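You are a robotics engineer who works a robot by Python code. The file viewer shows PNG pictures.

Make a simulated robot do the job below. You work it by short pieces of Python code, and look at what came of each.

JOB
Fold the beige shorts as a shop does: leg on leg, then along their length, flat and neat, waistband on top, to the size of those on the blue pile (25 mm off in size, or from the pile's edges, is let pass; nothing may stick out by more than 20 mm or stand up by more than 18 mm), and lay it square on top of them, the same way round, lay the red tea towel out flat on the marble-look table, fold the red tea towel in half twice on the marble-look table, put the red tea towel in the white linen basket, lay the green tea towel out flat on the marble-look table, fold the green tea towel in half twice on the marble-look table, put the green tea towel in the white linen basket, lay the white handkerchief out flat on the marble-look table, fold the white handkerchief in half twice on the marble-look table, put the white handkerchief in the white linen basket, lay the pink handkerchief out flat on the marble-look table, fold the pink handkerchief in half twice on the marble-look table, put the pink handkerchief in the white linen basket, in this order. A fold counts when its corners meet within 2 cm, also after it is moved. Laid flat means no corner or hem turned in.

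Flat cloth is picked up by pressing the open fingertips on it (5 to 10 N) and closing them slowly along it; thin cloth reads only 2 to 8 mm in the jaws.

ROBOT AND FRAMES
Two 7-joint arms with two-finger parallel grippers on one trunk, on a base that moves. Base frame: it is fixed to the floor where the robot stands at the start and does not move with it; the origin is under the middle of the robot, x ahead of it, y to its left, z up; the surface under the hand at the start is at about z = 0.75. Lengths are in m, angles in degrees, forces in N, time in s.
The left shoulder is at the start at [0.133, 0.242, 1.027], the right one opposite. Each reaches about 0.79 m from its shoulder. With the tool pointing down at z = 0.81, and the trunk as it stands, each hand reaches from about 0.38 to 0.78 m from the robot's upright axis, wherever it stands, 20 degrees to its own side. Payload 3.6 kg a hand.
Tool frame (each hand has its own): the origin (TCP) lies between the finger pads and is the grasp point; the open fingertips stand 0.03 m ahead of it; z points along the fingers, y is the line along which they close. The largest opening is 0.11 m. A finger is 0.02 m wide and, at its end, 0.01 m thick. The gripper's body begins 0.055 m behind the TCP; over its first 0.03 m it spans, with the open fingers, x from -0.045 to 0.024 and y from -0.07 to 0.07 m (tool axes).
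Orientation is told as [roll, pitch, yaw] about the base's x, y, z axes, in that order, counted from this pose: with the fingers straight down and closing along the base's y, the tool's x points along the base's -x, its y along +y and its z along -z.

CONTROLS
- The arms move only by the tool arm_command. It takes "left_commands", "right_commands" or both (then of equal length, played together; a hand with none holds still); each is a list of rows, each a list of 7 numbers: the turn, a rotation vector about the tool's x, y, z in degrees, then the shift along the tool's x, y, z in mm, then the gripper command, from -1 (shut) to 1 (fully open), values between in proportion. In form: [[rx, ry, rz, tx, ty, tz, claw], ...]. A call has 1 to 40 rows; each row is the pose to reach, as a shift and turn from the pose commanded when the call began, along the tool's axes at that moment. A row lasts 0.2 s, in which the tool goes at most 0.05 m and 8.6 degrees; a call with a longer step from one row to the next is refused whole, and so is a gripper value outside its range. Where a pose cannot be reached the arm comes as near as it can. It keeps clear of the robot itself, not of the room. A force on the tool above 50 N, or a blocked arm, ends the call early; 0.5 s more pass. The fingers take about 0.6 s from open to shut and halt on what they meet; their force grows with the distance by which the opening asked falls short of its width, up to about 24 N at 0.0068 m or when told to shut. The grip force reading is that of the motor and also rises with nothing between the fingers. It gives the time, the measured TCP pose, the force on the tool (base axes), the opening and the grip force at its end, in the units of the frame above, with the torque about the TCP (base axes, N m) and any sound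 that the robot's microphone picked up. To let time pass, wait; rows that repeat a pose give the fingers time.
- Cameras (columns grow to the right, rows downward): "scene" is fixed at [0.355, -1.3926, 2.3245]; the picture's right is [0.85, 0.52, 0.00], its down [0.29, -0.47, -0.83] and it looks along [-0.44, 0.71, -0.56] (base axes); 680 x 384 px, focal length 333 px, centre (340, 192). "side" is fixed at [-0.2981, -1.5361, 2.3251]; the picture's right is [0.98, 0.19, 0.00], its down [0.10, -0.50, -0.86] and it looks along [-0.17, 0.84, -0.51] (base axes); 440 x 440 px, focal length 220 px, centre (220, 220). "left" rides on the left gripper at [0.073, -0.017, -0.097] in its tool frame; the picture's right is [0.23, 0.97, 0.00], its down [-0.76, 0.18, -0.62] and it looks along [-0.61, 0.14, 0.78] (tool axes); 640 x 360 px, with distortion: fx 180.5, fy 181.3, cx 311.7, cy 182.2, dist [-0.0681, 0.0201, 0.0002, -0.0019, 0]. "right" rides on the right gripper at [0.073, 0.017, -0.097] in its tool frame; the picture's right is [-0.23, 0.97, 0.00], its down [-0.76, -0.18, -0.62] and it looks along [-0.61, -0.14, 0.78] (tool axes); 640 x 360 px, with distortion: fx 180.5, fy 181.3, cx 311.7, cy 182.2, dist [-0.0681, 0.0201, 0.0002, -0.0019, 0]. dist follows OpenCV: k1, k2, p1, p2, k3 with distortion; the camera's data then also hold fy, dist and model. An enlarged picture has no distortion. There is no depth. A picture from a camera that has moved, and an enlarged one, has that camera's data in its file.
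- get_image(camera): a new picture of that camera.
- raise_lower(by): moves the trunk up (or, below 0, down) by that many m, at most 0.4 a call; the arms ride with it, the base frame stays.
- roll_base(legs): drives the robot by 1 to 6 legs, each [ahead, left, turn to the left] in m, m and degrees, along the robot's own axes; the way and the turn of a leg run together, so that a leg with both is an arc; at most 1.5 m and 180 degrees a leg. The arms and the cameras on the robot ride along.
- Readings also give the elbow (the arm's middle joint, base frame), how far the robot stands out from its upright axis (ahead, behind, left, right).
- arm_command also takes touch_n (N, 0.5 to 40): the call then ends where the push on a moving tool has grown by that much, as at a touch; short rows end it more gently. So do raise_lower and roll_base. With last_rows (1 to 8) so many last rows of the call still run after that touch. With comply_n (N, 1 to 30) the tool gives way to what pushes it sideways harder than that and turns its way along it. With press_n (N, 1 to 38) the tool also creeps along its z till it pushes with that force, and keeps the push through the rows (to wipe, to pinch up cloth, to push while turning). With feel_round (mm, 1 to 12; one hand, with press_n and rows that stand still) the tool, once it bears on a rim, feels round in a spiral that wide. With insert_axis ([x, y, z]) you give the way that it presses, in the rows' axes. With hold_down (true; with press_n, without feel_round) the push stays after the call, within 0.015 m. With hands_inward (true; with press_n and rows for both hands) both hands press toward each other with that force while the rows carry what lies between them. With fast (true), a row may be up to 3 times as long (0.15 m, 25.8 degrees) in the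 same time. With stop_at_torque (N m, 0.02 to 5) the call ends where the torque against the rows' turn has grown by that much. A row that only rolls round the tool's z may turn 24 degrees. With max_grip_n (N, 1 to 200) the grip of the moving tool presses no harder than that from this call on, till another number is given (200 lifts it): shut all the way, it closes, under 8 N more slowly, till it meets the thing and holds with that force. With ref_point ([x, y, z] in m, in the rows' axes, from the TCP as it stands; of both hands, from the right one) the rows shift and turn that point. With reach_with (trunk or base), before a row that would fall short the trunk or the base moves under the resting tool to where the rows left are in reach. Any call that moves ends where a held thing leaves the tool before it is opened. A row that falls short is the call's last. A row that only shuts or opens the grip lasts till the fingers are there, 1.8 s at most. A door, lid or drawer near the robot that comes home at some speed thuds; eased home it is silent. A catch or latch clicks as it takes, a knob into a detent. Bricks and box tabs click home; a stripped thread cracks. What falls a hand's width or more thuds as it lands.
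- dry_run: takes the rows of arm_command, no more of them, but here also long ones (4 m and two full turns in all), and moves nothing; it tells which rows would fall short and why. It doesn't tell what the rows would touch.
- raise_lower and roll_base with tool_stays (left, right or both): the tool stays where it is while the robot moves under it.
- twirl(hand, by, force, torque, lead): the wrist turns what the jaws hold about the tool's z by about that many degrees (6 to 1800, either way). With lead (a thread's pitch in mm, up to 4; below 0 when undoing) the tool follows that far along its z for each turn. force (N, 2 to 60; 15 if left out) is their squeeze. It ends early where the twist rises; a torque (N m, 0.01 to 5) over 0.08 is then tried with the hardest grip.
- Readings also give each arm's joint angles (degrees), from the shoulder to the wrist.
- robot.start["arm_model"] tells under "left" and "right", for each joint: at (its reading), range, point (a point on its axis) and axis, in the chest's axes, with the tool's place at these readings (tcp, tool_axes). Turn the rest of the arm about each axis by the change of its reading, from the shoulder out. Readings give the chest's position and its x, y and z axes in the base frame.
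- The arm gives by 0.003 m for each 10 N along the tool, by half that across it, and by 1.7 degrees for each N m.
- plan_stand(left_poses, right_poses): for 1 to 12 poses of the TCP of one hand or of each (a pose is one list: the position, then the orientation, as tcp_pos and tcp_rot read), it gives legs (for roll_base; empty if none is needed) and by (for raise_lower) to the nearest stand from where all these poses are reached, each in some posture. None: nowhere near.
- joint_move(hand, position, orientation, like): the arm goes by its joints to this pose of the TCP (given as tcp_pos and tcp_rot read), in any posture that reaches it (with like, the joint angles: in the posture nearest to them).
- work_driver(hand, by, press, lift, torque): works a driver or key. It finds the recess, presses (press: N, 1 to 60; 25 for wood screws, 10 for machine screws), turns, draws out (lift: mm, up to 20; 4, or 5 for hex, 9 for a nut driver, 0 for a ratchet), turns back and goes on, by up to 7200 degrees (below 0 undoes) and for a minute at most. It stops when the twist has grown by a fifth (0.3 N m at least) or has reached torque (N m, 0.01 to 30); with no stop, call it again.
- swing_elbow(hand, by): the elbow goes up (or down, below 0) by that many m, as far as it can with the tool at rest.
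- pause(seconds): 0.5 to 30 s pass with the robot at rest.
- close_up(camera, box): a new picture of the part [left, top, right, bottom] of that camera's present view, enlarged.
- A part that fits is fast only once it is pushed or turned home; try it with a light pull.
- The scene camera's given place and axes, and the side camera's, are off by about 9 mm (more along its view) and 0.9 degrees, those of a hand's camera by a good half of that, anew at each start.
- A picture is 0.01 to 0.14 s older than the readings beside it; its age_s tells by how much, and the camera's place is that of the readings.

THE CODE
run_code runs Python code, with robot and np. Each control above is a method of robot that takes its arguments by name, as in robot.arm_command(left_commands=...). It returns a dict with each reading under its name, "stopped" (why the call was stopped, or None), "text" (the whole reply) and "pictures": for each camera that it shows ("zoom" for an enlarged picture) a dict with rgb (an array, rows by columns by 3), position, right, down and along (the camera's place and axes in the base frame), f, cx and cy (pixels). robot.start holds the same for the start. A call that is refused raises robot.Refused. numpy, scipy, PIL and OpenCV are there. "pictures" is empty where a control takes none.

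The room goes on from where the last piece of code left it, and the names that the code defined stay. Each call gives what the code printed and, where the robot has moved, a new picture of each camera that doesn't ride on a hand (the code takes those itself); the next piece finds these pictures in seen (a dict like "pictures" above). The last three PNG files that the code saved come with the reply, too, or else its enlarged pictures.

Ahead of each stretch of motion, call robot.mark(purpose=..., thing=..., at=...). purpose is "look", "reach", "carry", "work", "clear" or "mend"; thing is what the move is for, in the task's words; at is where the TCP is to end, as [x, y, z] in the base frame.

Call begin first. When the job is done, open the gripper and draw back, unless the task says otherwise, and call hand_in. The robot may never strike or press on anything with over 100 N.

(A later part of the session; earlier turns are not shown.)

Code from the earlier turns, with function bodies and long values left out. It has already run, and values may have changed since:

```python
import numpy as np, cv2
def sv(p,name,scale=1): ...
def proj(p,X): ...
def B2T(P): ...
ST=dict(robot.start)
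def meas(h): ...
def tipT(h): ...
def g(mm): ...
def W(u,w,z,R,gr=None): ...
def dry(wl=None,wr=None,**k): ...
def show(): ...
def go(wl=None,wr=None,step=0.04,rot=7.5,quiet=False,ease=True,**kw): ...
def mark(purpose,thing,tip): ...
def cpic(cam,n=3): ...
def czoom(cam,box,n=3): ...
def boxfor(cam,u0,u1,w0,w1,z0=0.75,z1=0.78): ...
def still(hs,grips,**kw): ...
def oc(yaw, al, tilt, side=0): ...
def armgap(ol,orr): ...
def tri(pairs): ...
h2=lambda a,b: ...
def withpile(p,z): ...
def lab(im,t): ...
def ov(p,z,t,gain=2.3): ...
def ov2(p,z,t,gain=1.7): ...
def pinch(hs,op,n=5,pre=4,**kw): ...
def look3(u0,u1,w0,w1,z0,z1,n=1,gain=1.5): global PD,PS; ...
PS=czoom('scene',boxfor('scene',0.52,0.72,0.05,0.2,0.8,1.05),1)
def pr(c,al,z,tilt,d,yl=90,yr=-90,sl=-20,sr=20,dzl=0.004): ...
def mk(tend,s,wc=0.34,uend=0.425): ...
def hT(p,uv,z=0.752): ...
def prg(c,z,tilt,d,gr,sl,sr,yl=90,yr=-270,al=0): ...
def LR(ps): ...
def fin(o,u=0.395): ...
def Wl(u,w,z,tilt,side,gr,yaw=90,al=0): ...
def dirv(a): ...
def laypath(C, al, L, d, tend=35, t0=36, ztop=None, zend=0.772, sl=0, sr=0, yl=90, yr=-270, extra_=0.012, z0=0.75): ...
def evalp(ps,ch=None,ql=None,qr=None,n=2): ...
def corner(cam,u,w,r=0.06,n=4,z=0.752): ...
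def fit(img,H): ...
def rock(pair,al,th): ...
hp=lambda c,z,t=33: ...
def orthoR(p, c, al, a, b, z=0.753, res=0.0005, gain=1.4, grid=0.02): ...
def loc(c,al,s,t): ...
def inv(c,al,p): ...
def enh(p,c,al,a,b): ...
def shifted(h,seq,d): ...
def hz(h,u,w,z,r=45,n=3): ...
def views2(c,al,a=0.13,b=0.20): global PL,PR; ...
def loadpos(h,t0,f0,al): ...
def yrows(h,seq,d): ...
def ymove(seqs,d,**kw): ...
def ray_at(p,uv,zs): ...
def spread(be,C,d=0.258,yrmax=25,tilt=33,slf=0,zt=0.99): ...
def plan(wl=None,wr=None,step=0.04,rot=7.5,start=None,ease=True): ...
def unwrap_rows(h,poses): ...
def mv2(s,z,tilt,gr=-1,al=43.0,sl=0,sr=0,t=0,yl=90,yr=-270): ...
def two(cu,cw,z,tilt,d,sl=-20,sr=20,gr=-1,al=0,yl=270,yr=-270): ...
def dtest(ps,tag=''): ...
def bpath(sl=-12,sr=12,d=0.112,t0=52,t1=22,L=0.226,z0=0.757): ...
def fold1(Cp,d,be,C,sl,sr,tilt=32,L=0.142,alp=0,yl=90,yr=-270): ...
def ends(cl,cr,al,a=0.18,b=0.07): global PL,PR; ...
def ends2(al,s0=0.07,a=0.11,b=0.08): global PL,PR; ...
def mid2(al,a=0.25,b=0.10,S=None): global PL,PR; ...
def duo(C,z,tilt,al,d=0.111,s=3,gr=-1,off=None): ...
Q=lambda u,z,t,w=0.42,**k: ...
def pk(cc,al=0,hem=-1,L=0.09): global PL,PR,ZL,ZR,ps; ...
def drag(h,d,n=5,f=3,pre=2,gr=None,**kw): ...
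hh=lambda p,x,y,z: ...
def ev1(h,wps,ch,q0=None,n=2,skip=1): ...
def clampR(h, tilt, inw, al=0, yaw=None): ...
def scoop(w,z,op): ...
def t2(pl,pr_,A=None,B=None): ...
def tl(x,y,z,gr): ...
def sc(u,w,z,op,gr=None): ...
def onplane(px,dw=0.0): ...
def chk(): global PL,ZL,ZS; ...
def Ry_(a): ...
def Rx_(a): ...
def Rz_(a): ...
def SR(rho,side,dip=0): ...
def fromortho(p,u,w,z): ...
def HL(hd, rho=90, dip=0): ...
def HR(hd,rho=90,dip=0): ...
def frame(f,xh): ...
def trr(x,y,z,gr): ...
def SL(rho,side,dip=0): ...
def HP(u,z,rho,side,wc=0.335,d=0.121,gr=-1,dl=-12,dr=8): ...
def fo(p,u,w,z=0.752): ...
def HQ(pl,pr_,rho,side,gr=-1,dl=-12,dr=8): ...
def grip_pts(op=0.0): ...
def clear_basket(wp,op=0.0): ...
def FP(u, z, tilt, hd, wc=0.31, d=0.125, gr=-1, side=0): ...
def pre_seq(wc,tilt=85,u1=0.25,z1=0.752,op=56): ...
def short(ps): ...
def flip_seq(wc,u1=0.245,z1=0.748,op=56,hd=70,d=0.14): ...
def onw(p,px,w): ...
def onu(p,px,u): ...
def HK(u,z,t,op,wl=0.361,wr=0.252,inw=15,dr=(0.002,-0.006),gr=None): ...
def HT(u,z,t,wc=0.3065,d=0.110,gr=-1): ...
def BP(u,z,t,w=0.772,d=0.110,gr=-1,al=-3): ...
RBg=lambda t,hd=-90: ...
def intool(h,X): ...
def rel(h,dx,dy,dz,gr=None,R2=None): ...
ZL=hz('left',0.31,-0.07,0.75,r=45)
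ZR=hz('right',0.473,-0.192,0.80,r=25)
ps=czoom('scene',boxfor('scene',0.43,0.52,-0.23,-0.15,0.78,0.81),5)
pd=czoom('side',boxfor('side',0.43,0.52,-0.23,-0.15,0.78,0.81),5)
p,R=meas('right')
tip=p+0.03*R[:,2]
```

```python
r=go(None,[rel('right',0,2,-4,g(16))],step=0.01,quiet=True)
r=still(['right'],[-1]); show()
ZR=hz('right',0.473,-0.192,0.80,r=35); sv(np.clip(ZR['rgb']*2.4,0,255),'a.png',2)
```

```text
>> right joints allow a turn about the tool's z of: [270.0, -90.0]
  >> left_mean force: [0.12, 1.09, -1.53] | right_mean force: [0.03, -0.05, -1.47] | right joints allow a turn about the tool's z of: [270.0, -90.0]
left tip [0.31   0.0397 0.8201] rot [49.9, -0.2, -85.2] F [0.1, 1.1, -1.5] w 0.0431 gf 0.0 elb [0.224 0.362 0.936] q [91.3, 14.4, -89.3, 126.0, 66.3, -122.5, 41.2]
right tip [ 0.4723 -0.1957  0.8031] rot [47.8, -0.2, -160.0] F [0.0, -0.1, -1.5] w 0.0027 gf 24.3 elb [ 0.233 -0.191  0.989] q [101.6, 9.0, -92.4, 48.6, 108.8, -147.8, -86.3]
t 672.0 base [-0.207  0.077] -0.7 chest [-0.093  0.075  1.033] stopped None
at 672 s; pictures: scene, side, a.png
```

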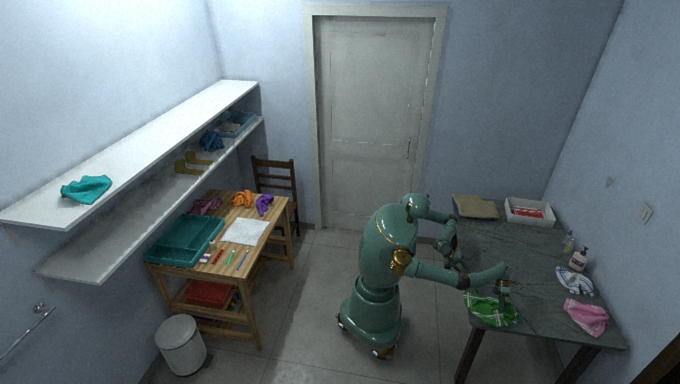

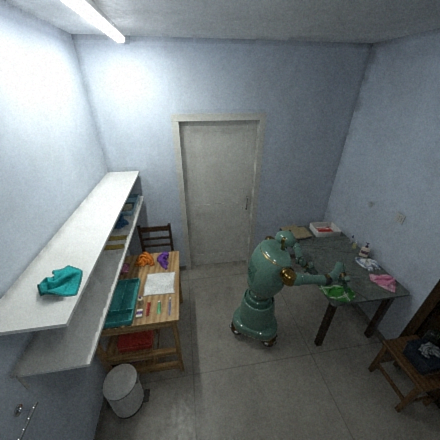

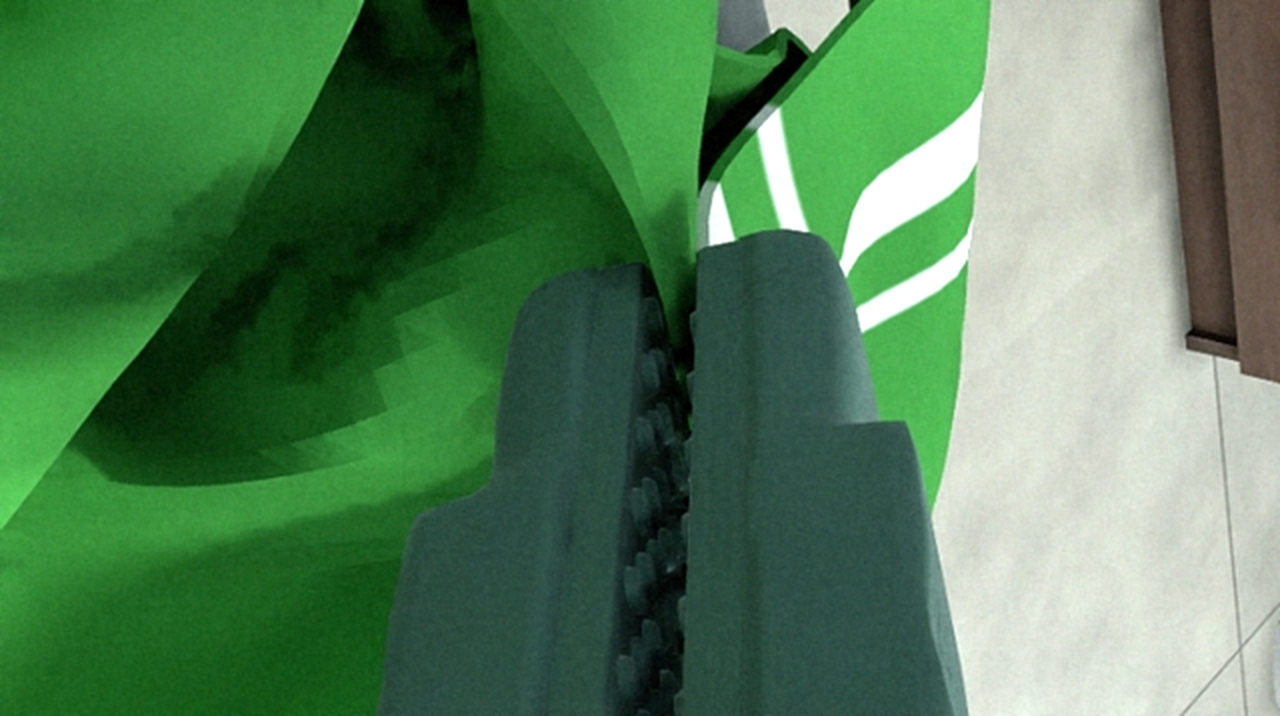

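```python
mark('carry','green tea towel',(0.462,-0.195,0.85))
r=go(None,[W(0.462,-0.195,0.85,oc(-100,-100,38),-1)],step=0.02)
ZR=hz('right',0.462,-0.195,0.835,r=70); sv(np.clip(ZR['rgb']*2.2,0,255),'a.png',2)
ps=czoom('scene',boxfor('scene',0.28,0.62,-0.27,-0.02,0.74,0.85),3); sv(np.clip(ps['rgb']*1.7,0,255),'b.png',2)
```

```text
>> right joints allow a turn about the tool's z of: [260.0, -110.0]
left tip [0.3099 0.0396 0.8202] rot [49.9, -0.2, -85.2] F [0.2, 1.0, -1.6] w 0.0431 gf 0.1 elb [0.224 0.362 0.936] q [91.3, 14.4, -89.3, 126.0, 66.3, -122.6, 41.2]
right tip [ 0.4618 -0.195   0.8508] rot [37.3, 6.3, -177.9] F [0.1, 0.1, -1.2] w 0.0027 gf 23.9 elb [ 0.234 -0.206  1.041] q [111.8, 11.8, -98.6, 48.6, 129.8, -147.5, -69.2]
t 673.5 base [-0.207  0.077] -0.7 chest [-0.093  0.075  1.033] stopped None
at 674 s; pictures: scene, side, a.png, b.png
```

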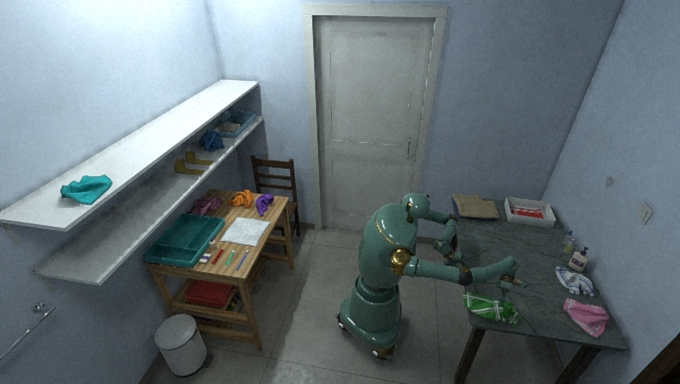

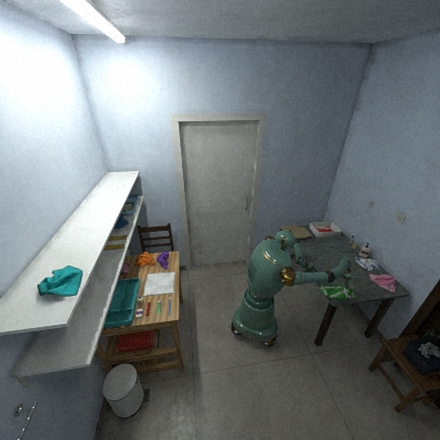

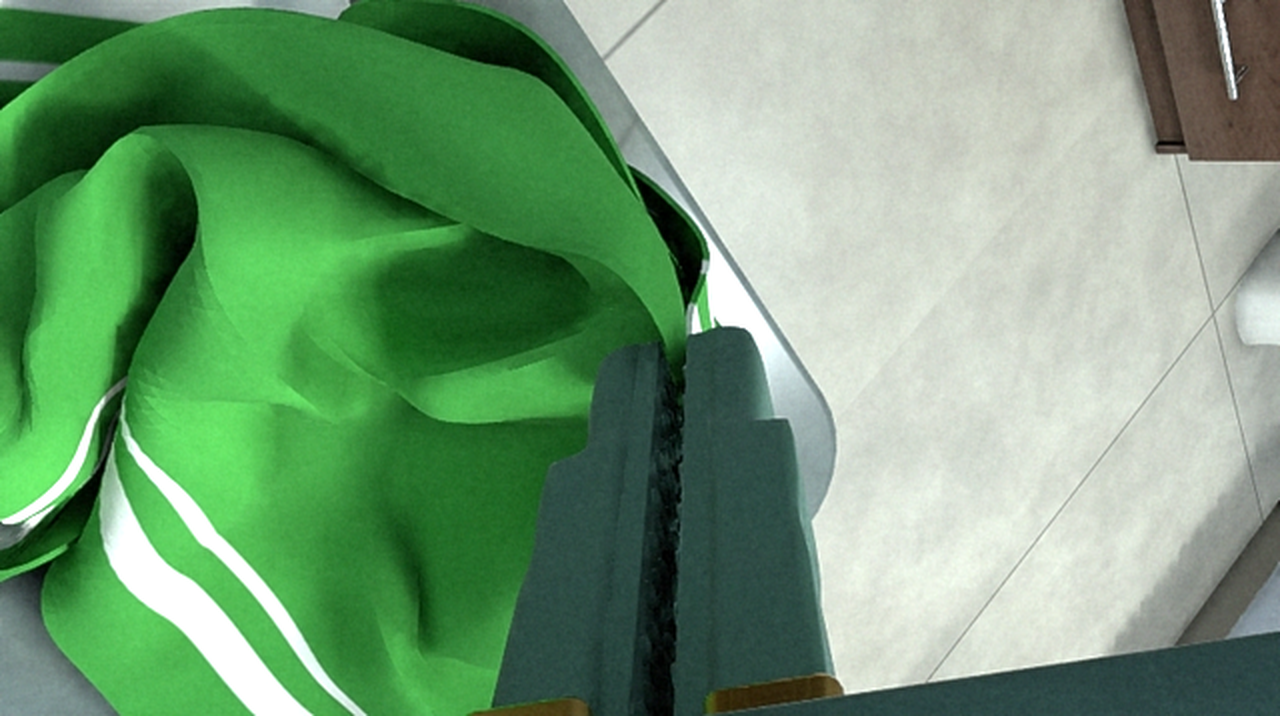

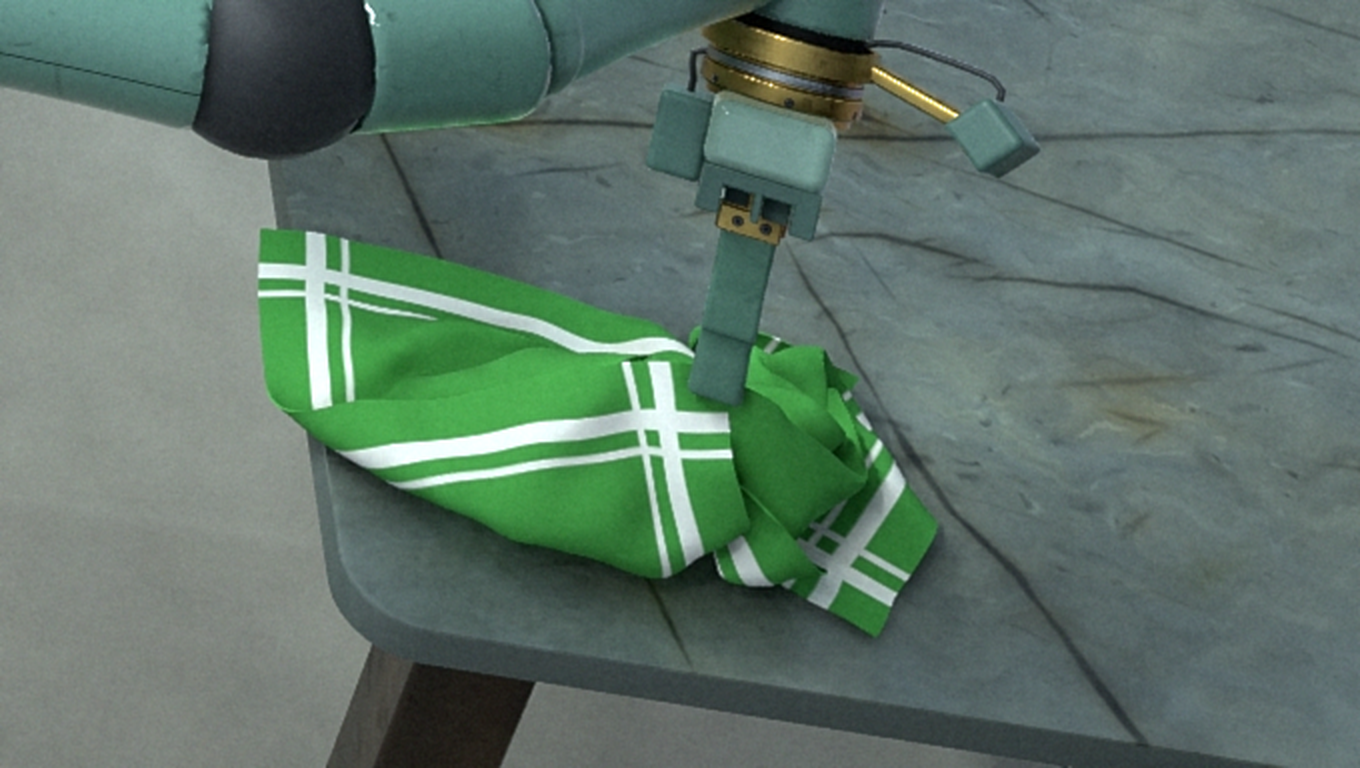

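```python
def EU(u,w,z,t,op,hd=0,yaw=270,gr=None):  # pose by the UPPER pad's tip edge
    n=np.r_[np.cos(np.radians(t))*dirv(hd),np.sin(np.radians(t))]; c=np.array([u,w,z])-n*op/2000
    return W(*c,oc(yaw,hd,t),g(op) if gr is None else gr)
wl=[EU(0.305,-0.03,0.80,62,40,-8),EU(0.318,-0.069,0.772,68,38,-3)]
wr=[W(0.462,-0.195,0.85,oc(-100,-100,38),-1)]*2
print(evalp(list(zip(wl,wr)),n=4))
r=dry(wl,None)
```

```text
l e0.000/0 marg [81, 12, 45, 21, 101, 28, 113] minelbz 0.85 r e0.000/0 marg [58, 34, 48, 46, 34, 16, 102] minelbz 1.04 gap 0.233
dry 5 rows: every row is in reach
at 674 s; pictures: scene, side
```

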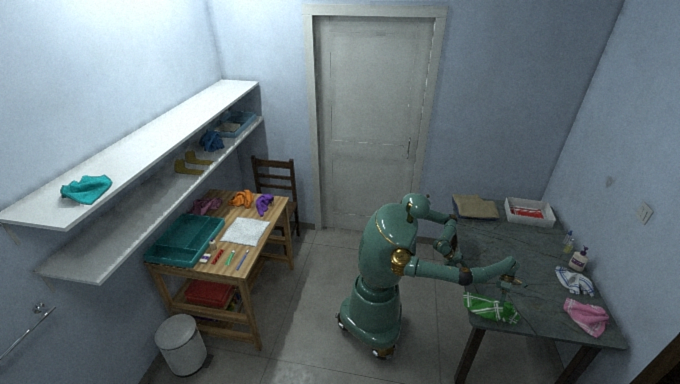

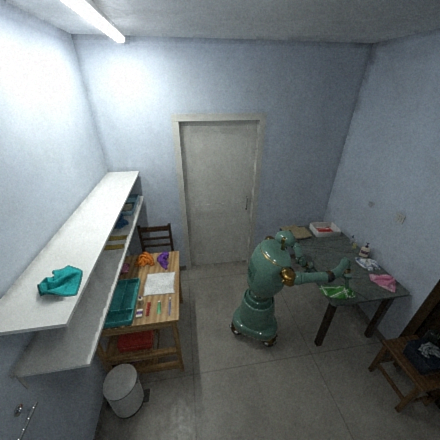

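```python
wl=[EU(0.302,-0.03,0.80,62,40,-8),EU(0.312,-0.069,0.775,68,38,-3)]
mark('reach','green tea towel',(0.312,-0.069,0.755))
r=go(wl,None,step=0.03)
ZL=hz('left',0.31,-0.065,0.755,r=55); sv(np.clip(ZL['rgb']*2,0,255),'a.png',2)
ps=czoom('scene',boxfor('scene',0.26,0.38,-0.12,-0.02,0.73,0.78),3); sv(np.clip(ps['rgb']*1.7,0,255),'b.png',2)
```

```text
>> left joints allow a turn about the tool's z of: [250.0, -160.0]
left tip [ 0.3055 -0.0679  0.7561] rot [68.1, 0.0, -72.8] F [0.4, 0.9, -2.5] w 0.0371 gf 0.2 elb [0.186 0.215 0.879] q [80.1, -12.9, -104.8, 93.7, 46.3, -134.4, 62.6]
right tip [ 0.4617 -0.1947  0.8507] rot [37.3, 6.3, -177.9] F [-0.1, -0.2, -1.3] w 0.0027 gf 24.1 elb [ 0.234 -0.206  1.041] q [111.7, 11.7, -98.6, 48.6, 129.6, -147.4, -69.3]
t 675.3 base [-0.207  0.077] -0.7 chest [-0.093  0.075  1.033] stopped None
at 675 s; pictures: scene, side, a.png, b.png
```

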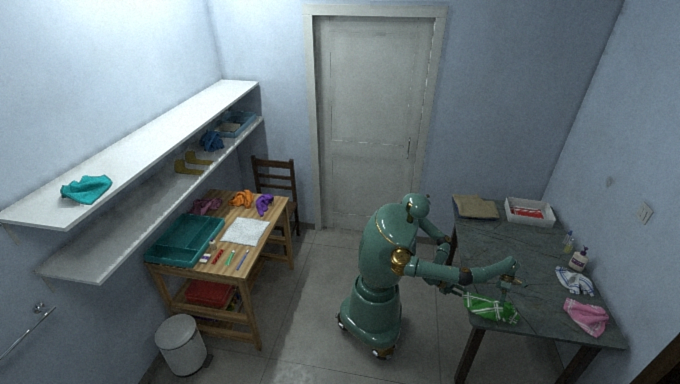

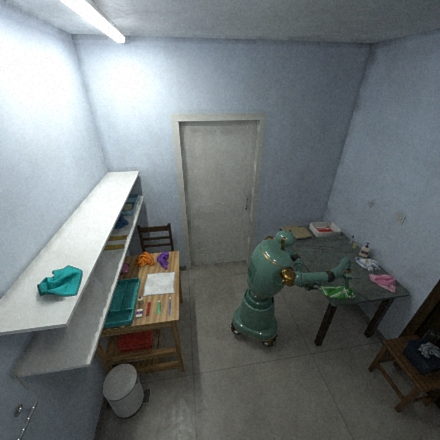

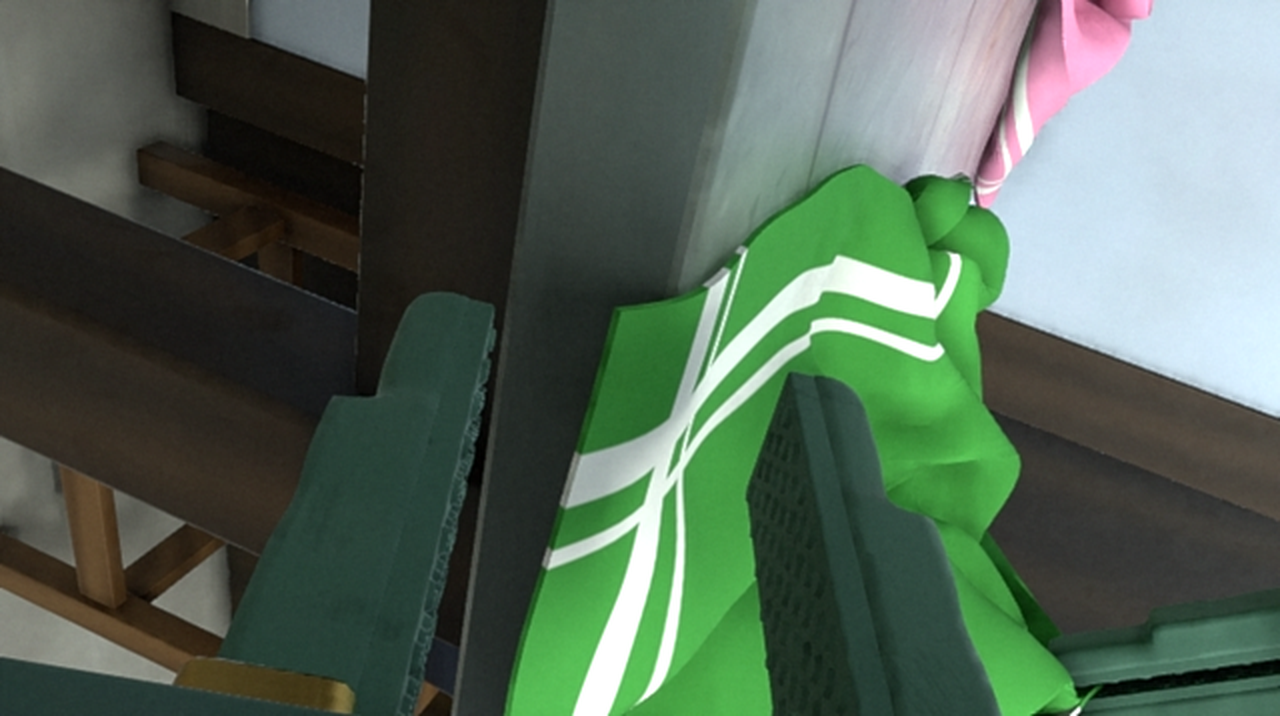

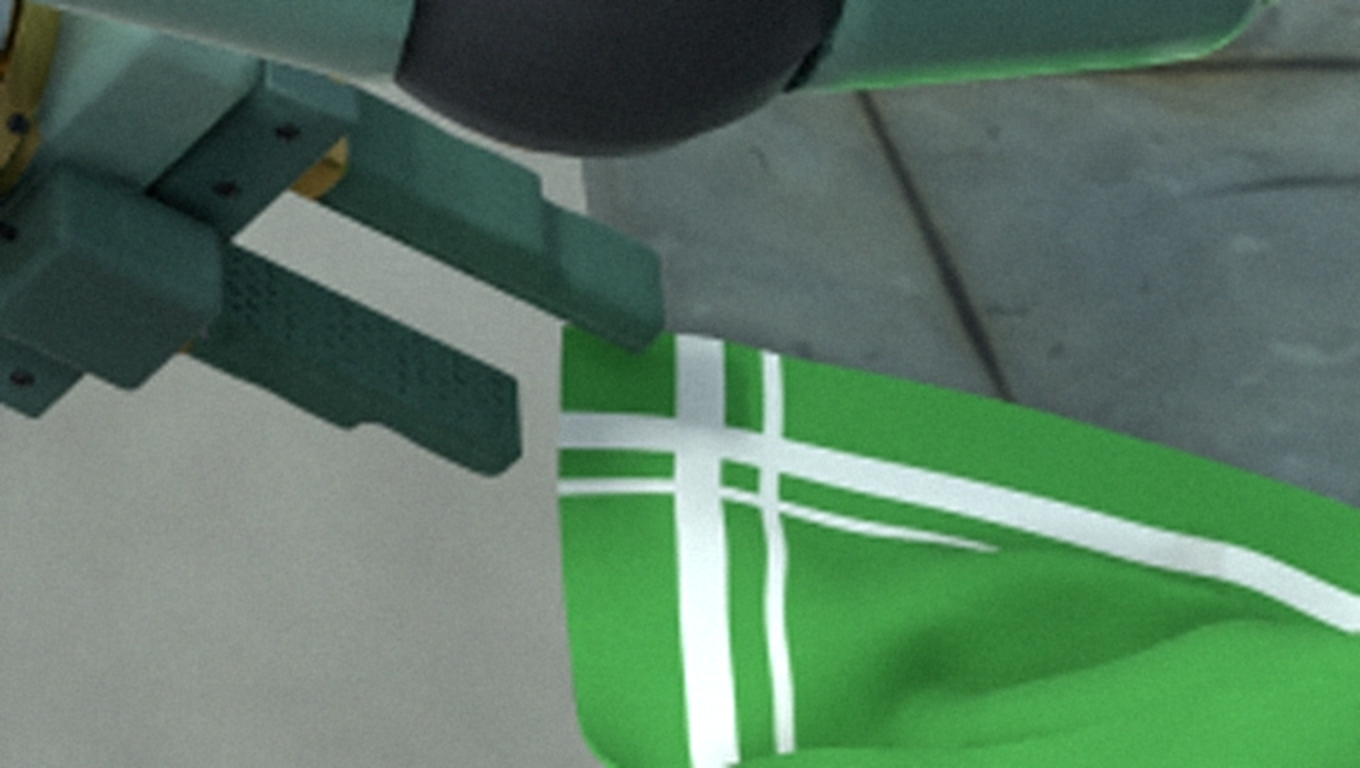

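```python
print(tri([(ZL,h2(615,308)),(ps,h2(563,326))]), tri([(ZL,h2(570,480)),(ps,h2(560,428))]), tri([(ZL,h2(713,281)),(ps,h2(700,337))]))
for px in[(735,100),(690,230),(672,290),(756,0),(700,270)]: print('top edge',px,np.round(hT(ZL,px,0.755),4),onu(ZL,px,0.3135))
for px in[(547,0),(505,300),(455,700)]: print('bottom edge',np.round(hT(ZL,px,0.731),4),onu(ZL,px,0.3135))
print(np.round(B2T(ZL['position']),4))
```

```text
(array([ 0.3048, -0.0568,  0.7498]), array([1.5, 1.5])) (array([ 0.3019, -0.0826,  0.7501]), array([1.6, 1.6])) (array([ 0.3289, -0.0598,  0.7559]), array([1.3, 1.3]))
top edge (735, 100) [ 0.3204 -0.0317  0.755 ] [ 0.3135 -0.0295  0.7567]
top edge (690, 230) [ 0.3157 -0.0471  0.755 ] [ 0.3135 -0.0462  0.7556]
top edge (672, 290) [ 0.3148 -0.0553  0.755 ] [ 0.3135 -0.0547  0.7553]
top edge (756, 0) [ 0.3174 -0.0197  0.755 ] [ 0.3135 -0.0188  0.756 ]
top edge (700, 270) [ 0.3271 -0.057   0.755 ] [ 0.3135 -0.0506  0.7582]
bottom edge [ 0.3149 -0.0269  0.731 ] [ 0.3135 -0.0265  0.7316]
bottom edge [ 0.317  -0.0678  0.731 ] [ 0.3135 -0.0657  0.7325]
bottom edge [ 0.3249 -0.1614  0.731 ] [ 0.3135 -0.1477  0.7356]
[0.18   0.0126 0.7897]
at 675 s; pictures: none, as the robot has not moved
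```

```python
r=go([EU(0.3215,-0.071,0.7615,68,38,-3)],None,step=0.015,quiet=True)
F0=np.array(ST['left_force'])
r=go([EU(0.3215,-0.071,0.7545,68,38,-3)],None,step=0.0012,ease=False,touch_n=2.0)
print(F0)
p,R=meas('left'); up=B2T(p+0.03*R[:,2])+np.array([np.cos(np.radians(68)),0,np.sin(np.radians(68))])*ST['left_grip_width']/2; print('upper pad',np.round(up,4))
```

```text
>> left joints allow a turn about the tool's z of: [250.0, -160.0]
  >> left joints allow a turn about the tool's z of: [250.0, -160.0] | stopped in row 5 (left hand): the force on the tool changed by as much as was asked; the commanded pose now lies on the row's line, as far along as the tool got
left tip [ 0.3147 -0.0705  0.7403] rot [68.0, 0.0, -73.3] F [0.4, 1.1, -1.3] w 0.0372 gf 0.4 elb [0.186 0.214 0.882] q [81.0, -13.3, -107.4, 90.5, 43.9, -128.5, 61.5]
right tip [ 0.4616 -0.1948  0.8506] rot [37.3, 6.2, -177.9] F [0.0, -0.2, -1.3] w 0.0027 gf 24.2 elb [ 0.234 -0.206  1.041] q [111.7, 11.7, -98.6, 48.6, 129.6, -147.4, -69.3]
t 677.8 base [-0.207  0.077] -0.7 chest [-0.093  0.075  1.033] stopped stopped in row 5 (left hand): the force on the tool changed by as much as was asked; the commanded pose now lies on the row's line, as far along as the tool got
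[ 0.4  1.  -2.3]
upper pad [ 0.3217 -0.0705  0.7575]
at 678 s; pictures: scene, side
```

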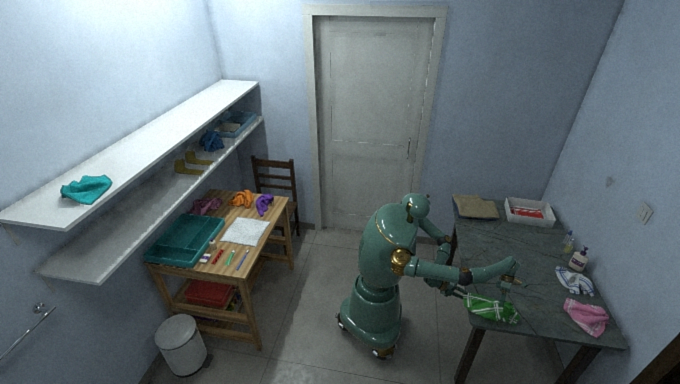

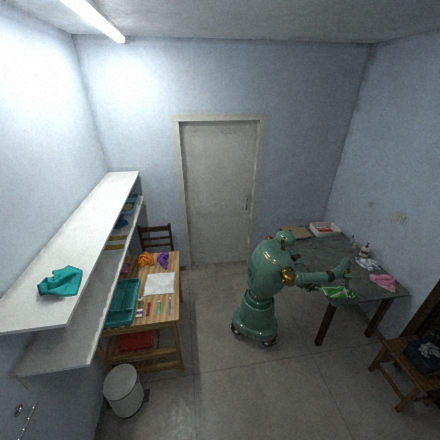

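```python
r=go([EU(0.318,-0.071,0.7566,68,38,-3),EU(0.3115,-0.071,0.7563,68,38,-3)],None,step=0.004,quiet=True)
ZL=hz('left',0.31,-0.065,0.755,r=55); sv(np.clip(ZL['rgb']*2,0,255),'a.png',1.5)
r=go([EU(0.3112,-0.071,0.7565,68,26,-3),EU(0.3112,-0.071,0.7568,68,14,-3)],None,step=0.004,quiet=True)
r=go([EU(0.3112,-0.071,0.7572,68,2,-3,gr=g(14))],None,step=0.01,quiet=True)
r=still(['left'],[-1],max_grip_n=200); show()
ZL=hz('left',0.31,-0.065,0.755,r=55); sv(np.clip(ZL['rgb']*2,0,255),'b.png',1.5)
```

```text
>> left joints allow a turn about the tool's z of: [250.0, -160.0]
  >> left joints allow a turn about the tool's z of: [250.0, -160.0]
  >> left joints allow a turn about the tool's z of: [250.0, -160.0]
  >> left_mean force: [0.33, 0.75, -2.56] | right_mean force: [-0.04, -0.07, -1.4] | left joints allow a turn about the tool's z of: [250.0, -160.0]
left tip [ 0.3116 -0.0708  0.7555] rot [67.9, 0.1, -73.0] F [0.4, 0.8, -2.5] w 0.0018 gf 24.1 elb [0.186 0.215 0.881] q [80.4, -13.0, -104.5, 92.5, 45.0, -131.9, 60.5]
right tip [ 0.4617 -0.1948  0.8506] rot [37.3, 6.3, -177.9] F [0.0, -0.1, -1.4] w 0.0027 gf 23.8 elb [ 0.234 -0.206  1.041] q [111.7, 11.7, -98.6, 48.6, 129.6, -147.4, -69.3]
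t 682.0 base [-0.207  0.077] -0.7 chest [-0.093  0.074  1.033] stopped None
at 682 s; pictures: scene, side, a.png, b.png
```

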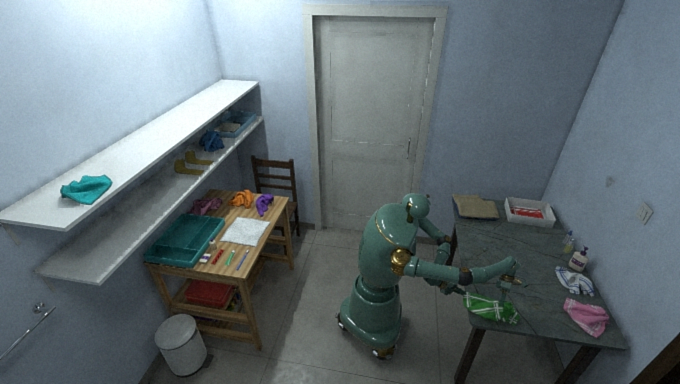

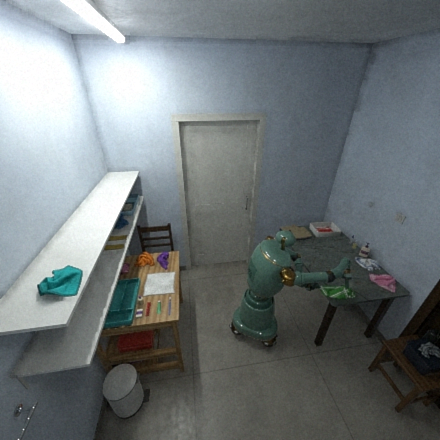

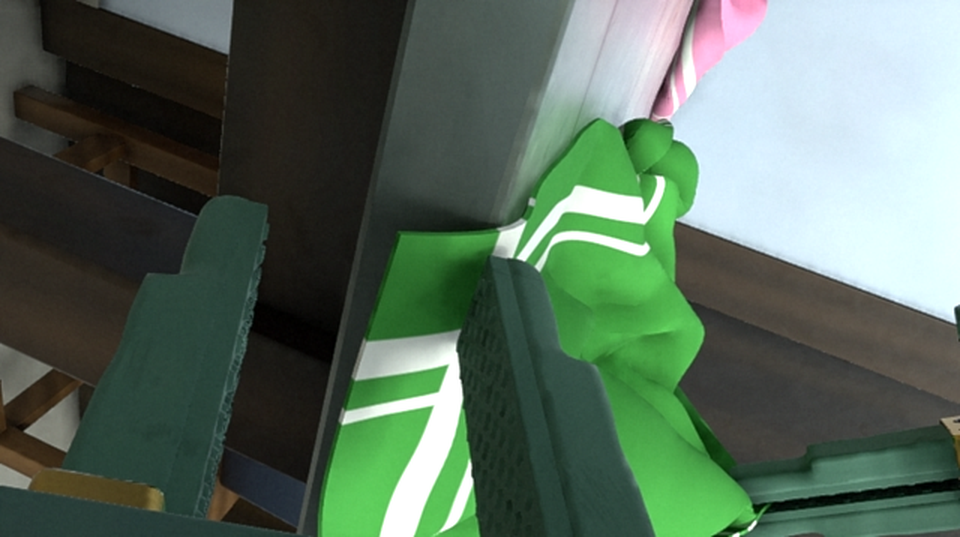

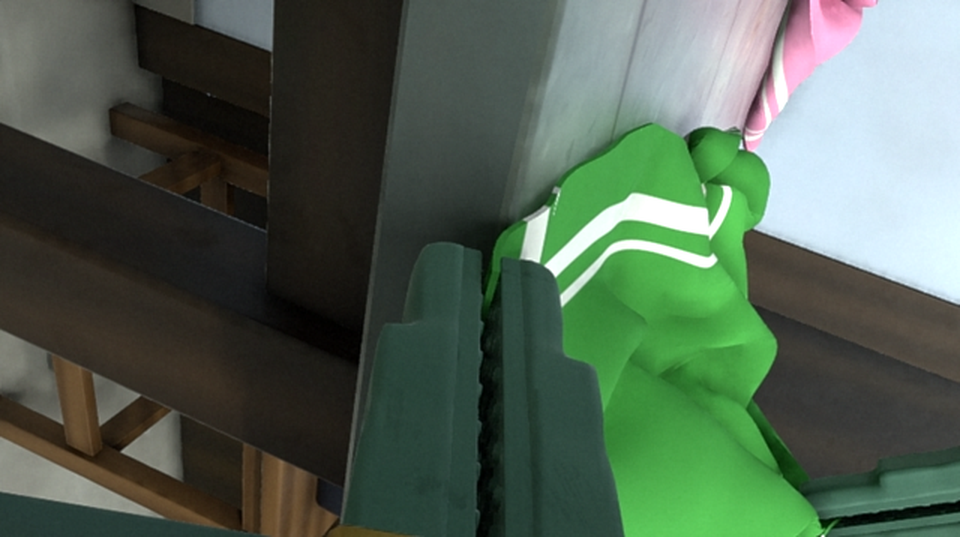

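```python
P=[(W(0.312,-0.055,0.83,oc(270,-3,55),-1),W(0.43,-0.205,0.91,oc(-225,0,8,-18),-1)),
   (W(0.35,0.01,0.97,oc(270,0,42,-10),-1),W(0.39,-0.18,1.0,oc(-255,0,28,5),-1)),
   two(0.39,-0.02,1.13,48,0.20,sl=-15,sr=15),two(0.40,0.04,1.24,58,0.21,sl=-15,sr=15)]
print(evalp(P,n=3)); r=dtest(P)
```

```text
l e0.000/0 marg [51, 12, 52, 34, 54, 15, 118] minelbz 0.87 r e0.000/0 marg [28, 43, 49, 35, 32, 22, 113] minelbz 1.06 gap 0.225
 20 every row is in reach
at 682 s; pictures: scene, side
```

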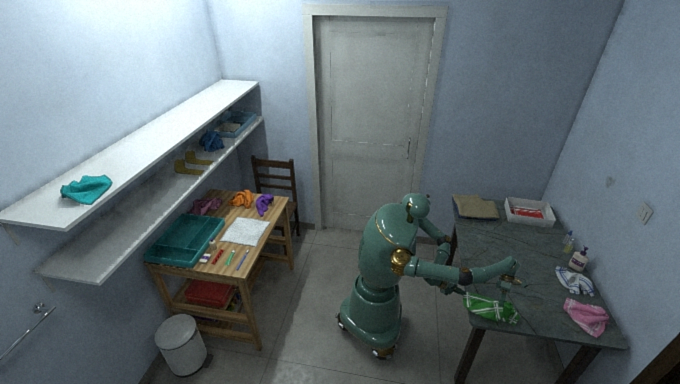

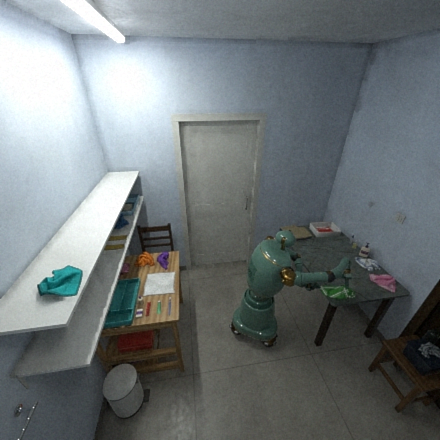

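```python
mark('carry','green tea towel',(0.40,0.04,1.24))
r=go(*LR(P),step=0.035)
look3(0.25,0.55,-0.2,0.25,0.75,1.28)
PL=cpic('left',1); PR=cpic('right',1); sv(np.clip(np.vstack([PL['rgb'],PR['rgb']])*1.5,0,255),'c.png',1.5)
```

```text
>> left joints allow a turn about the tool's z of: [190.0, -170.0] | right joints allow a turn about the tool's z of: [180.0, -180.0]
left tip [0.3987 0.1457 1.2434] rot [59.1, -8.0, -83.0] F [0.5, 1.0, -1.8] w 0.0018 gf 24.0 elb [0.219 0.378 1.125] q [122.6, 15.5, -39.3, 94.2, 106.7, -138.4, 13.5]
right tip [ 0.4001 -0.0646  1.2399] rot [-58.9, -8.0, 122.8] F [0.0, -0.3, -1.3] w 0.0028 gf 24.2 elb [ 0.134 -0.339  1.182] q [142.2, 37.8, -70.6, 96.7, 111.5, -100.1, -4.8]
t 687.4 base [-0.207  0.077] -0.7 chest [-0.093  0.074  1.034] stopped None
at 690 s; pictures: scene, side, a.png, b.png, c.png
```

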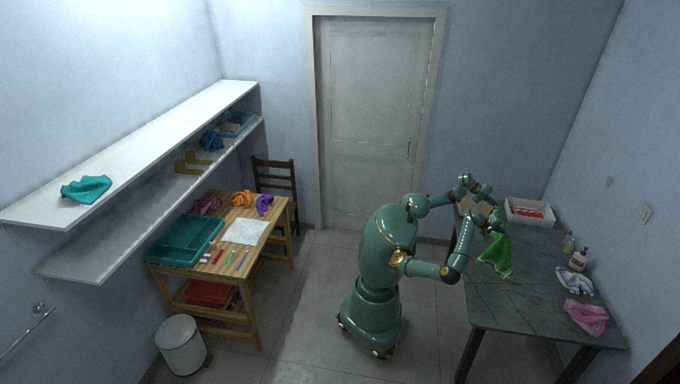

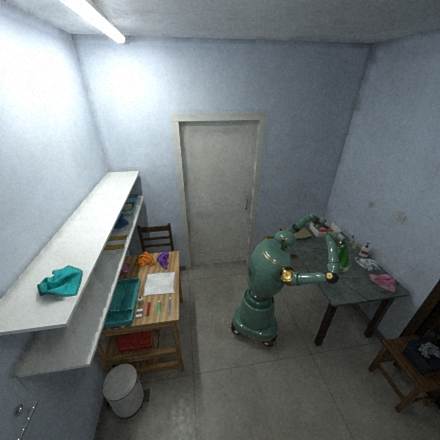

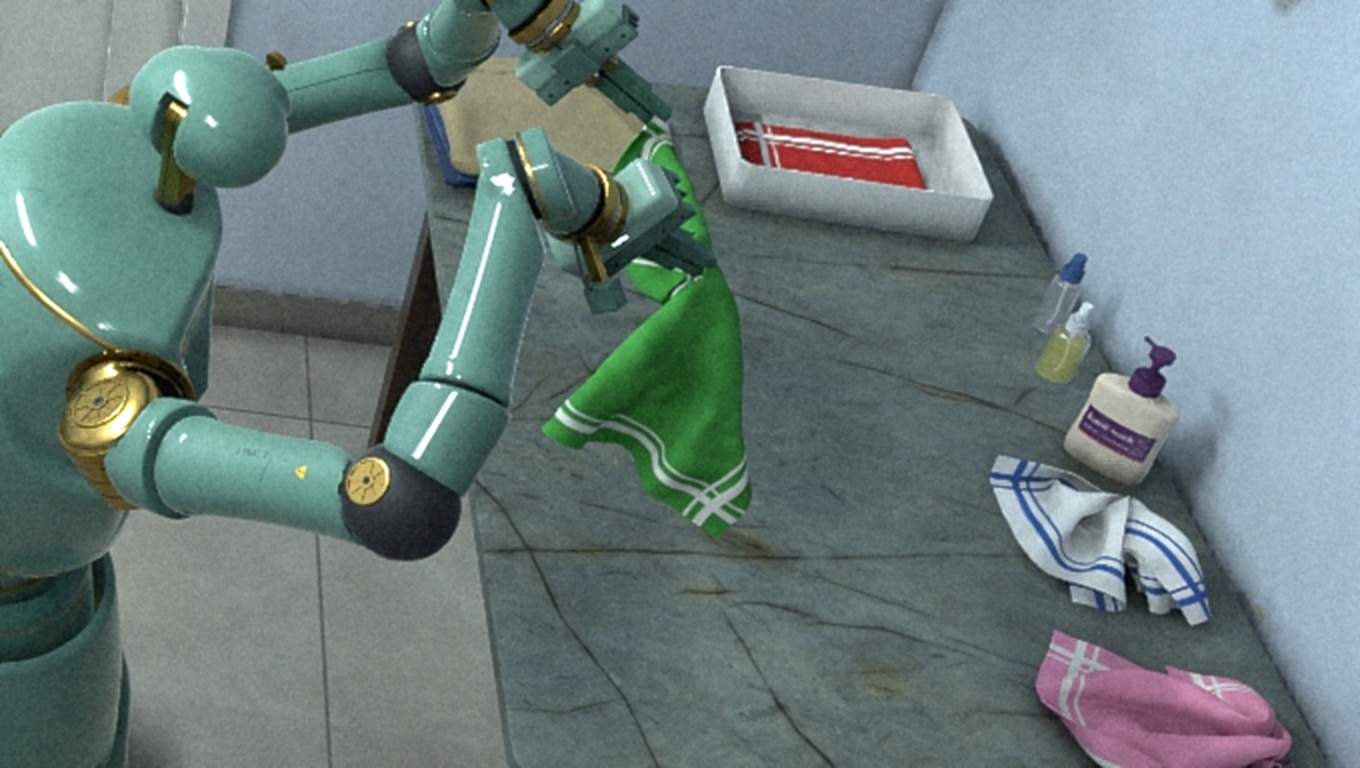

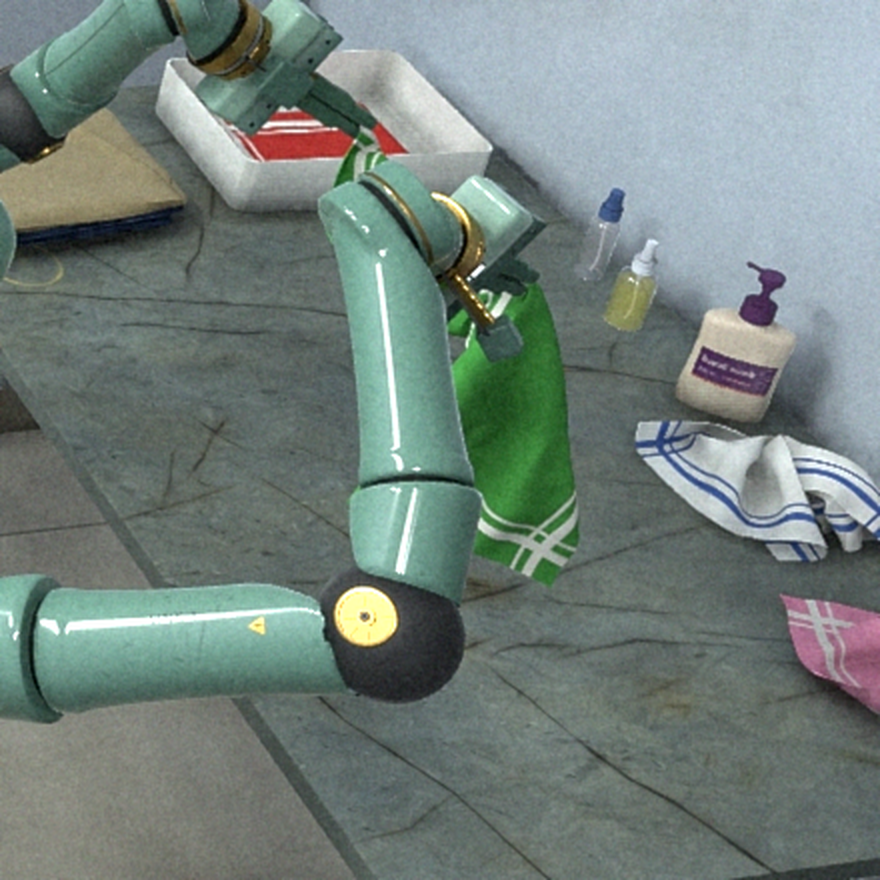

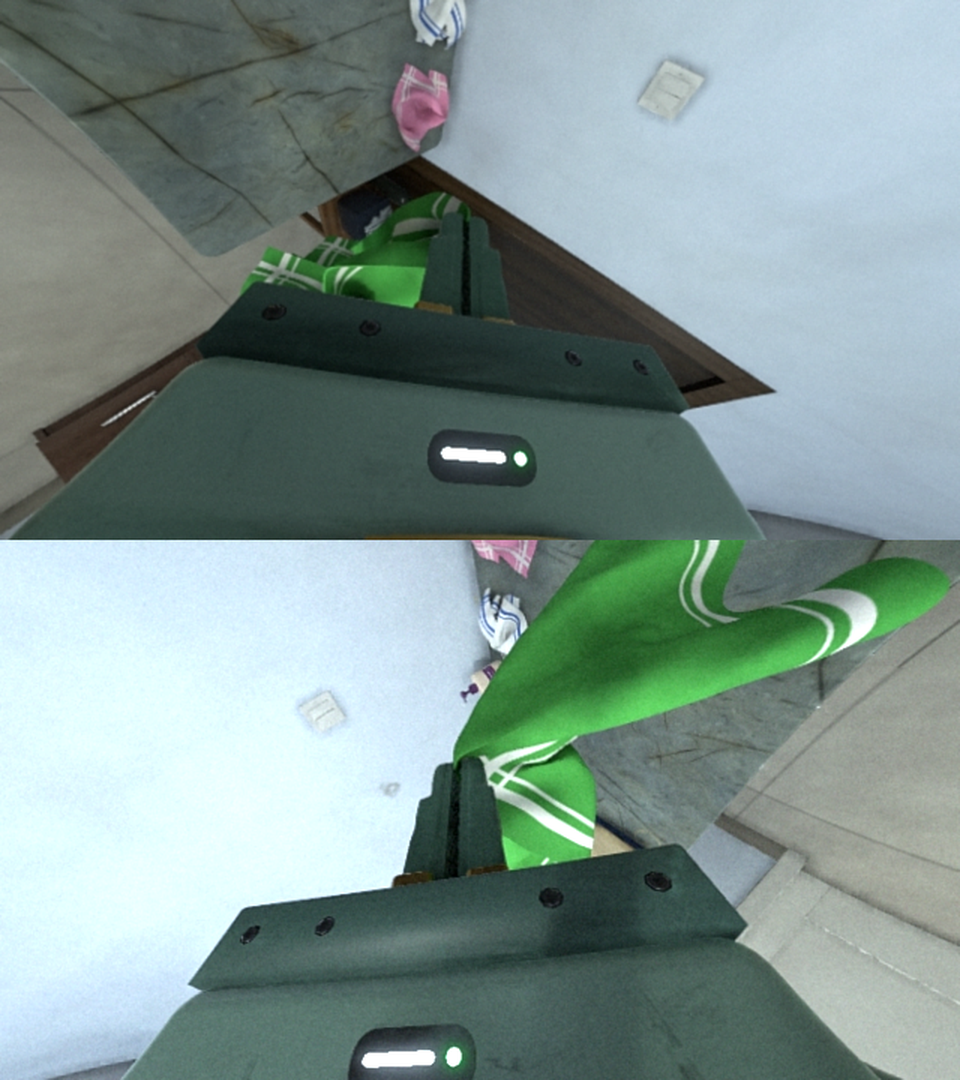

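```python
D_,e=tri([(PS,h2(718,537)),(PD,h2(552,585))]); print(D_,e,np.linalg.norm(D_-tipT('right')))
E_,e=tri([(PS,h2(545,432)),(PR,(945/1.5,(580-540)/1.5))]); print(E_,e,np.linalg.norm(E_-tipT('right')))
ZR=hz('right',*tipT('right'),r=40); sv(np.clip(ZR['rgb']*1.8,0,255),'a.png',2)
```

```text
[ 0.4667 -0.1344  0.9711] [0.7 0.7] 0.2855574175668662
[ 0.3113 -0.0837  1.0235] [2.1 2.1] 0.23463235701503518
at 690 s; pictures: a.png
```

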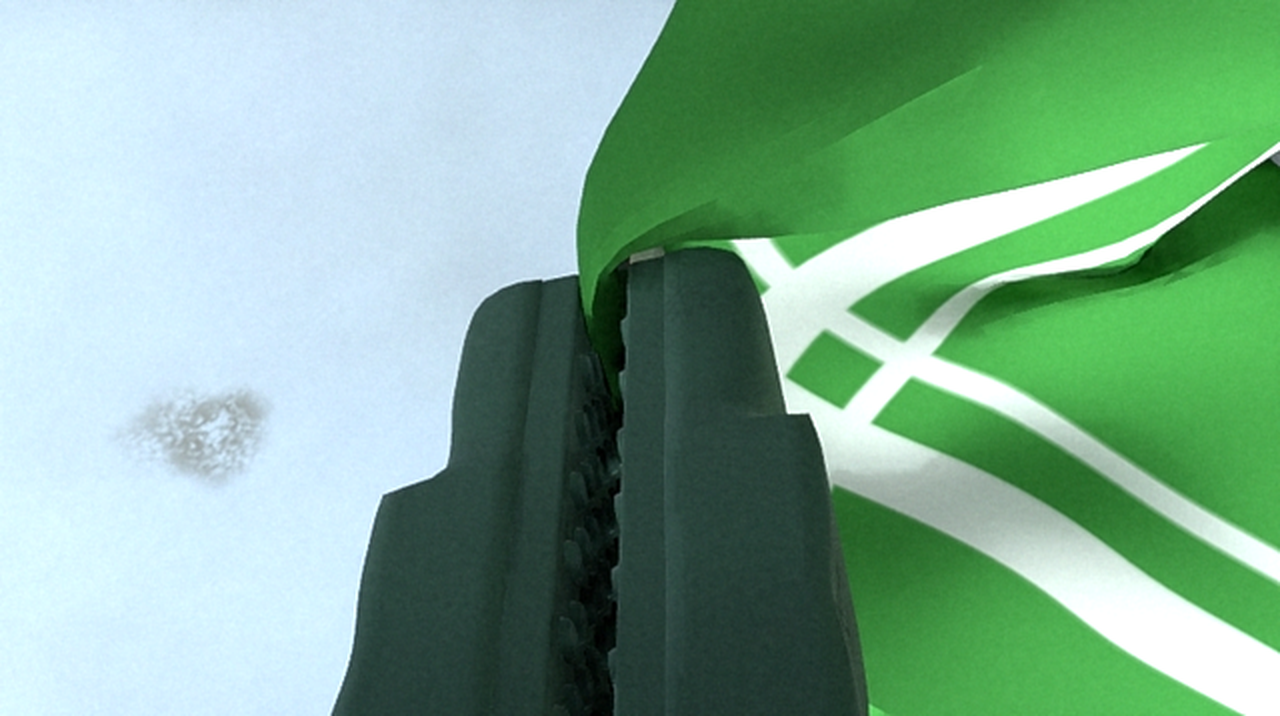

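```python
mark('work','green tea towel',(0.40,0.04,1.24))
r=still(['right'],[-1],max_grip_n=3); show()
r=go(*LR([two(0.40,0.04,1.24,58,0.282,sl=-15,sr=15)]),step=0.006,touch_n=7)
look3(0.25,0.55,-0.2,0.25,0.75,1.28)
PL=cpic('left',1); PR=cpic('right',1); sv(np.clip(np.vstack([PL['rgb'],PR['rgb']])*1.5,0,255),'c.png',1.5)
```

```text
>> left_mean force: [0.52, 0.91, -1.86] | right_mean force: [-0.11, -0.29, -1.25] | right joints allow a turn about the tool's z of: [180.0, -180.0]
left tip [0.3987 0.1457 1.2434] rot [59.1, -8.0, -83.0] F [0.5, 0.8, -1.8] w 0.0018 gf 23.9 elb [0.219 0.378 1.125] q [122.6, 15.5, -39.3, 94.2, 106.7, -138.4, 13.5]
right tip [ 0.4    -0.065   1.2401] rot [-58.8, -8.0, 122.8] F [-0.2, -0.2, -1.3] w 0.0034 gf 3.7 elb [ 0.134 -0.339  1.182] q [142.2, 37.8, -70.6, 96.6, 111.6, -100.1, -4.9]
t 690.5 base [-0.207  0.077] -0.7 chest [-0.093  0.074  1.034] stopped None
  >> left joints allow a turn about the tool's z of: [190.0, -170.0] | right joints allow a turn about the tool's z of: [190.0, -170.0]
left tip [0.3998 0.1795 1.244 ] rot [58.8, -7.7, -82.8] F [1.1, -1.9, -1.8] w 0.0018 gf 24.2 elb [0.214 0.403 1.121] q [122.1, 20.2, -38.0, 95.6, 109.5, -138.5, 11.3]
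right tip [ 0.4    -0.101   1.2395] rot [-58.8, -8.1, 123.0] F [-1.0, 2.3, -1.0] w 0.0034 gf 3.5 elb [ 0.123 -0.361  1.17 ] q [140.9, 42.7, -68.8, 97.4, 113.1, -100.2, -9.2]
t 692.9 base [-0.207  0.077] -0.7 chest [-0.093  0.074  1.034] stopped None
at 695 s; pictures: scene, side, a.png, b.png, c.png
```

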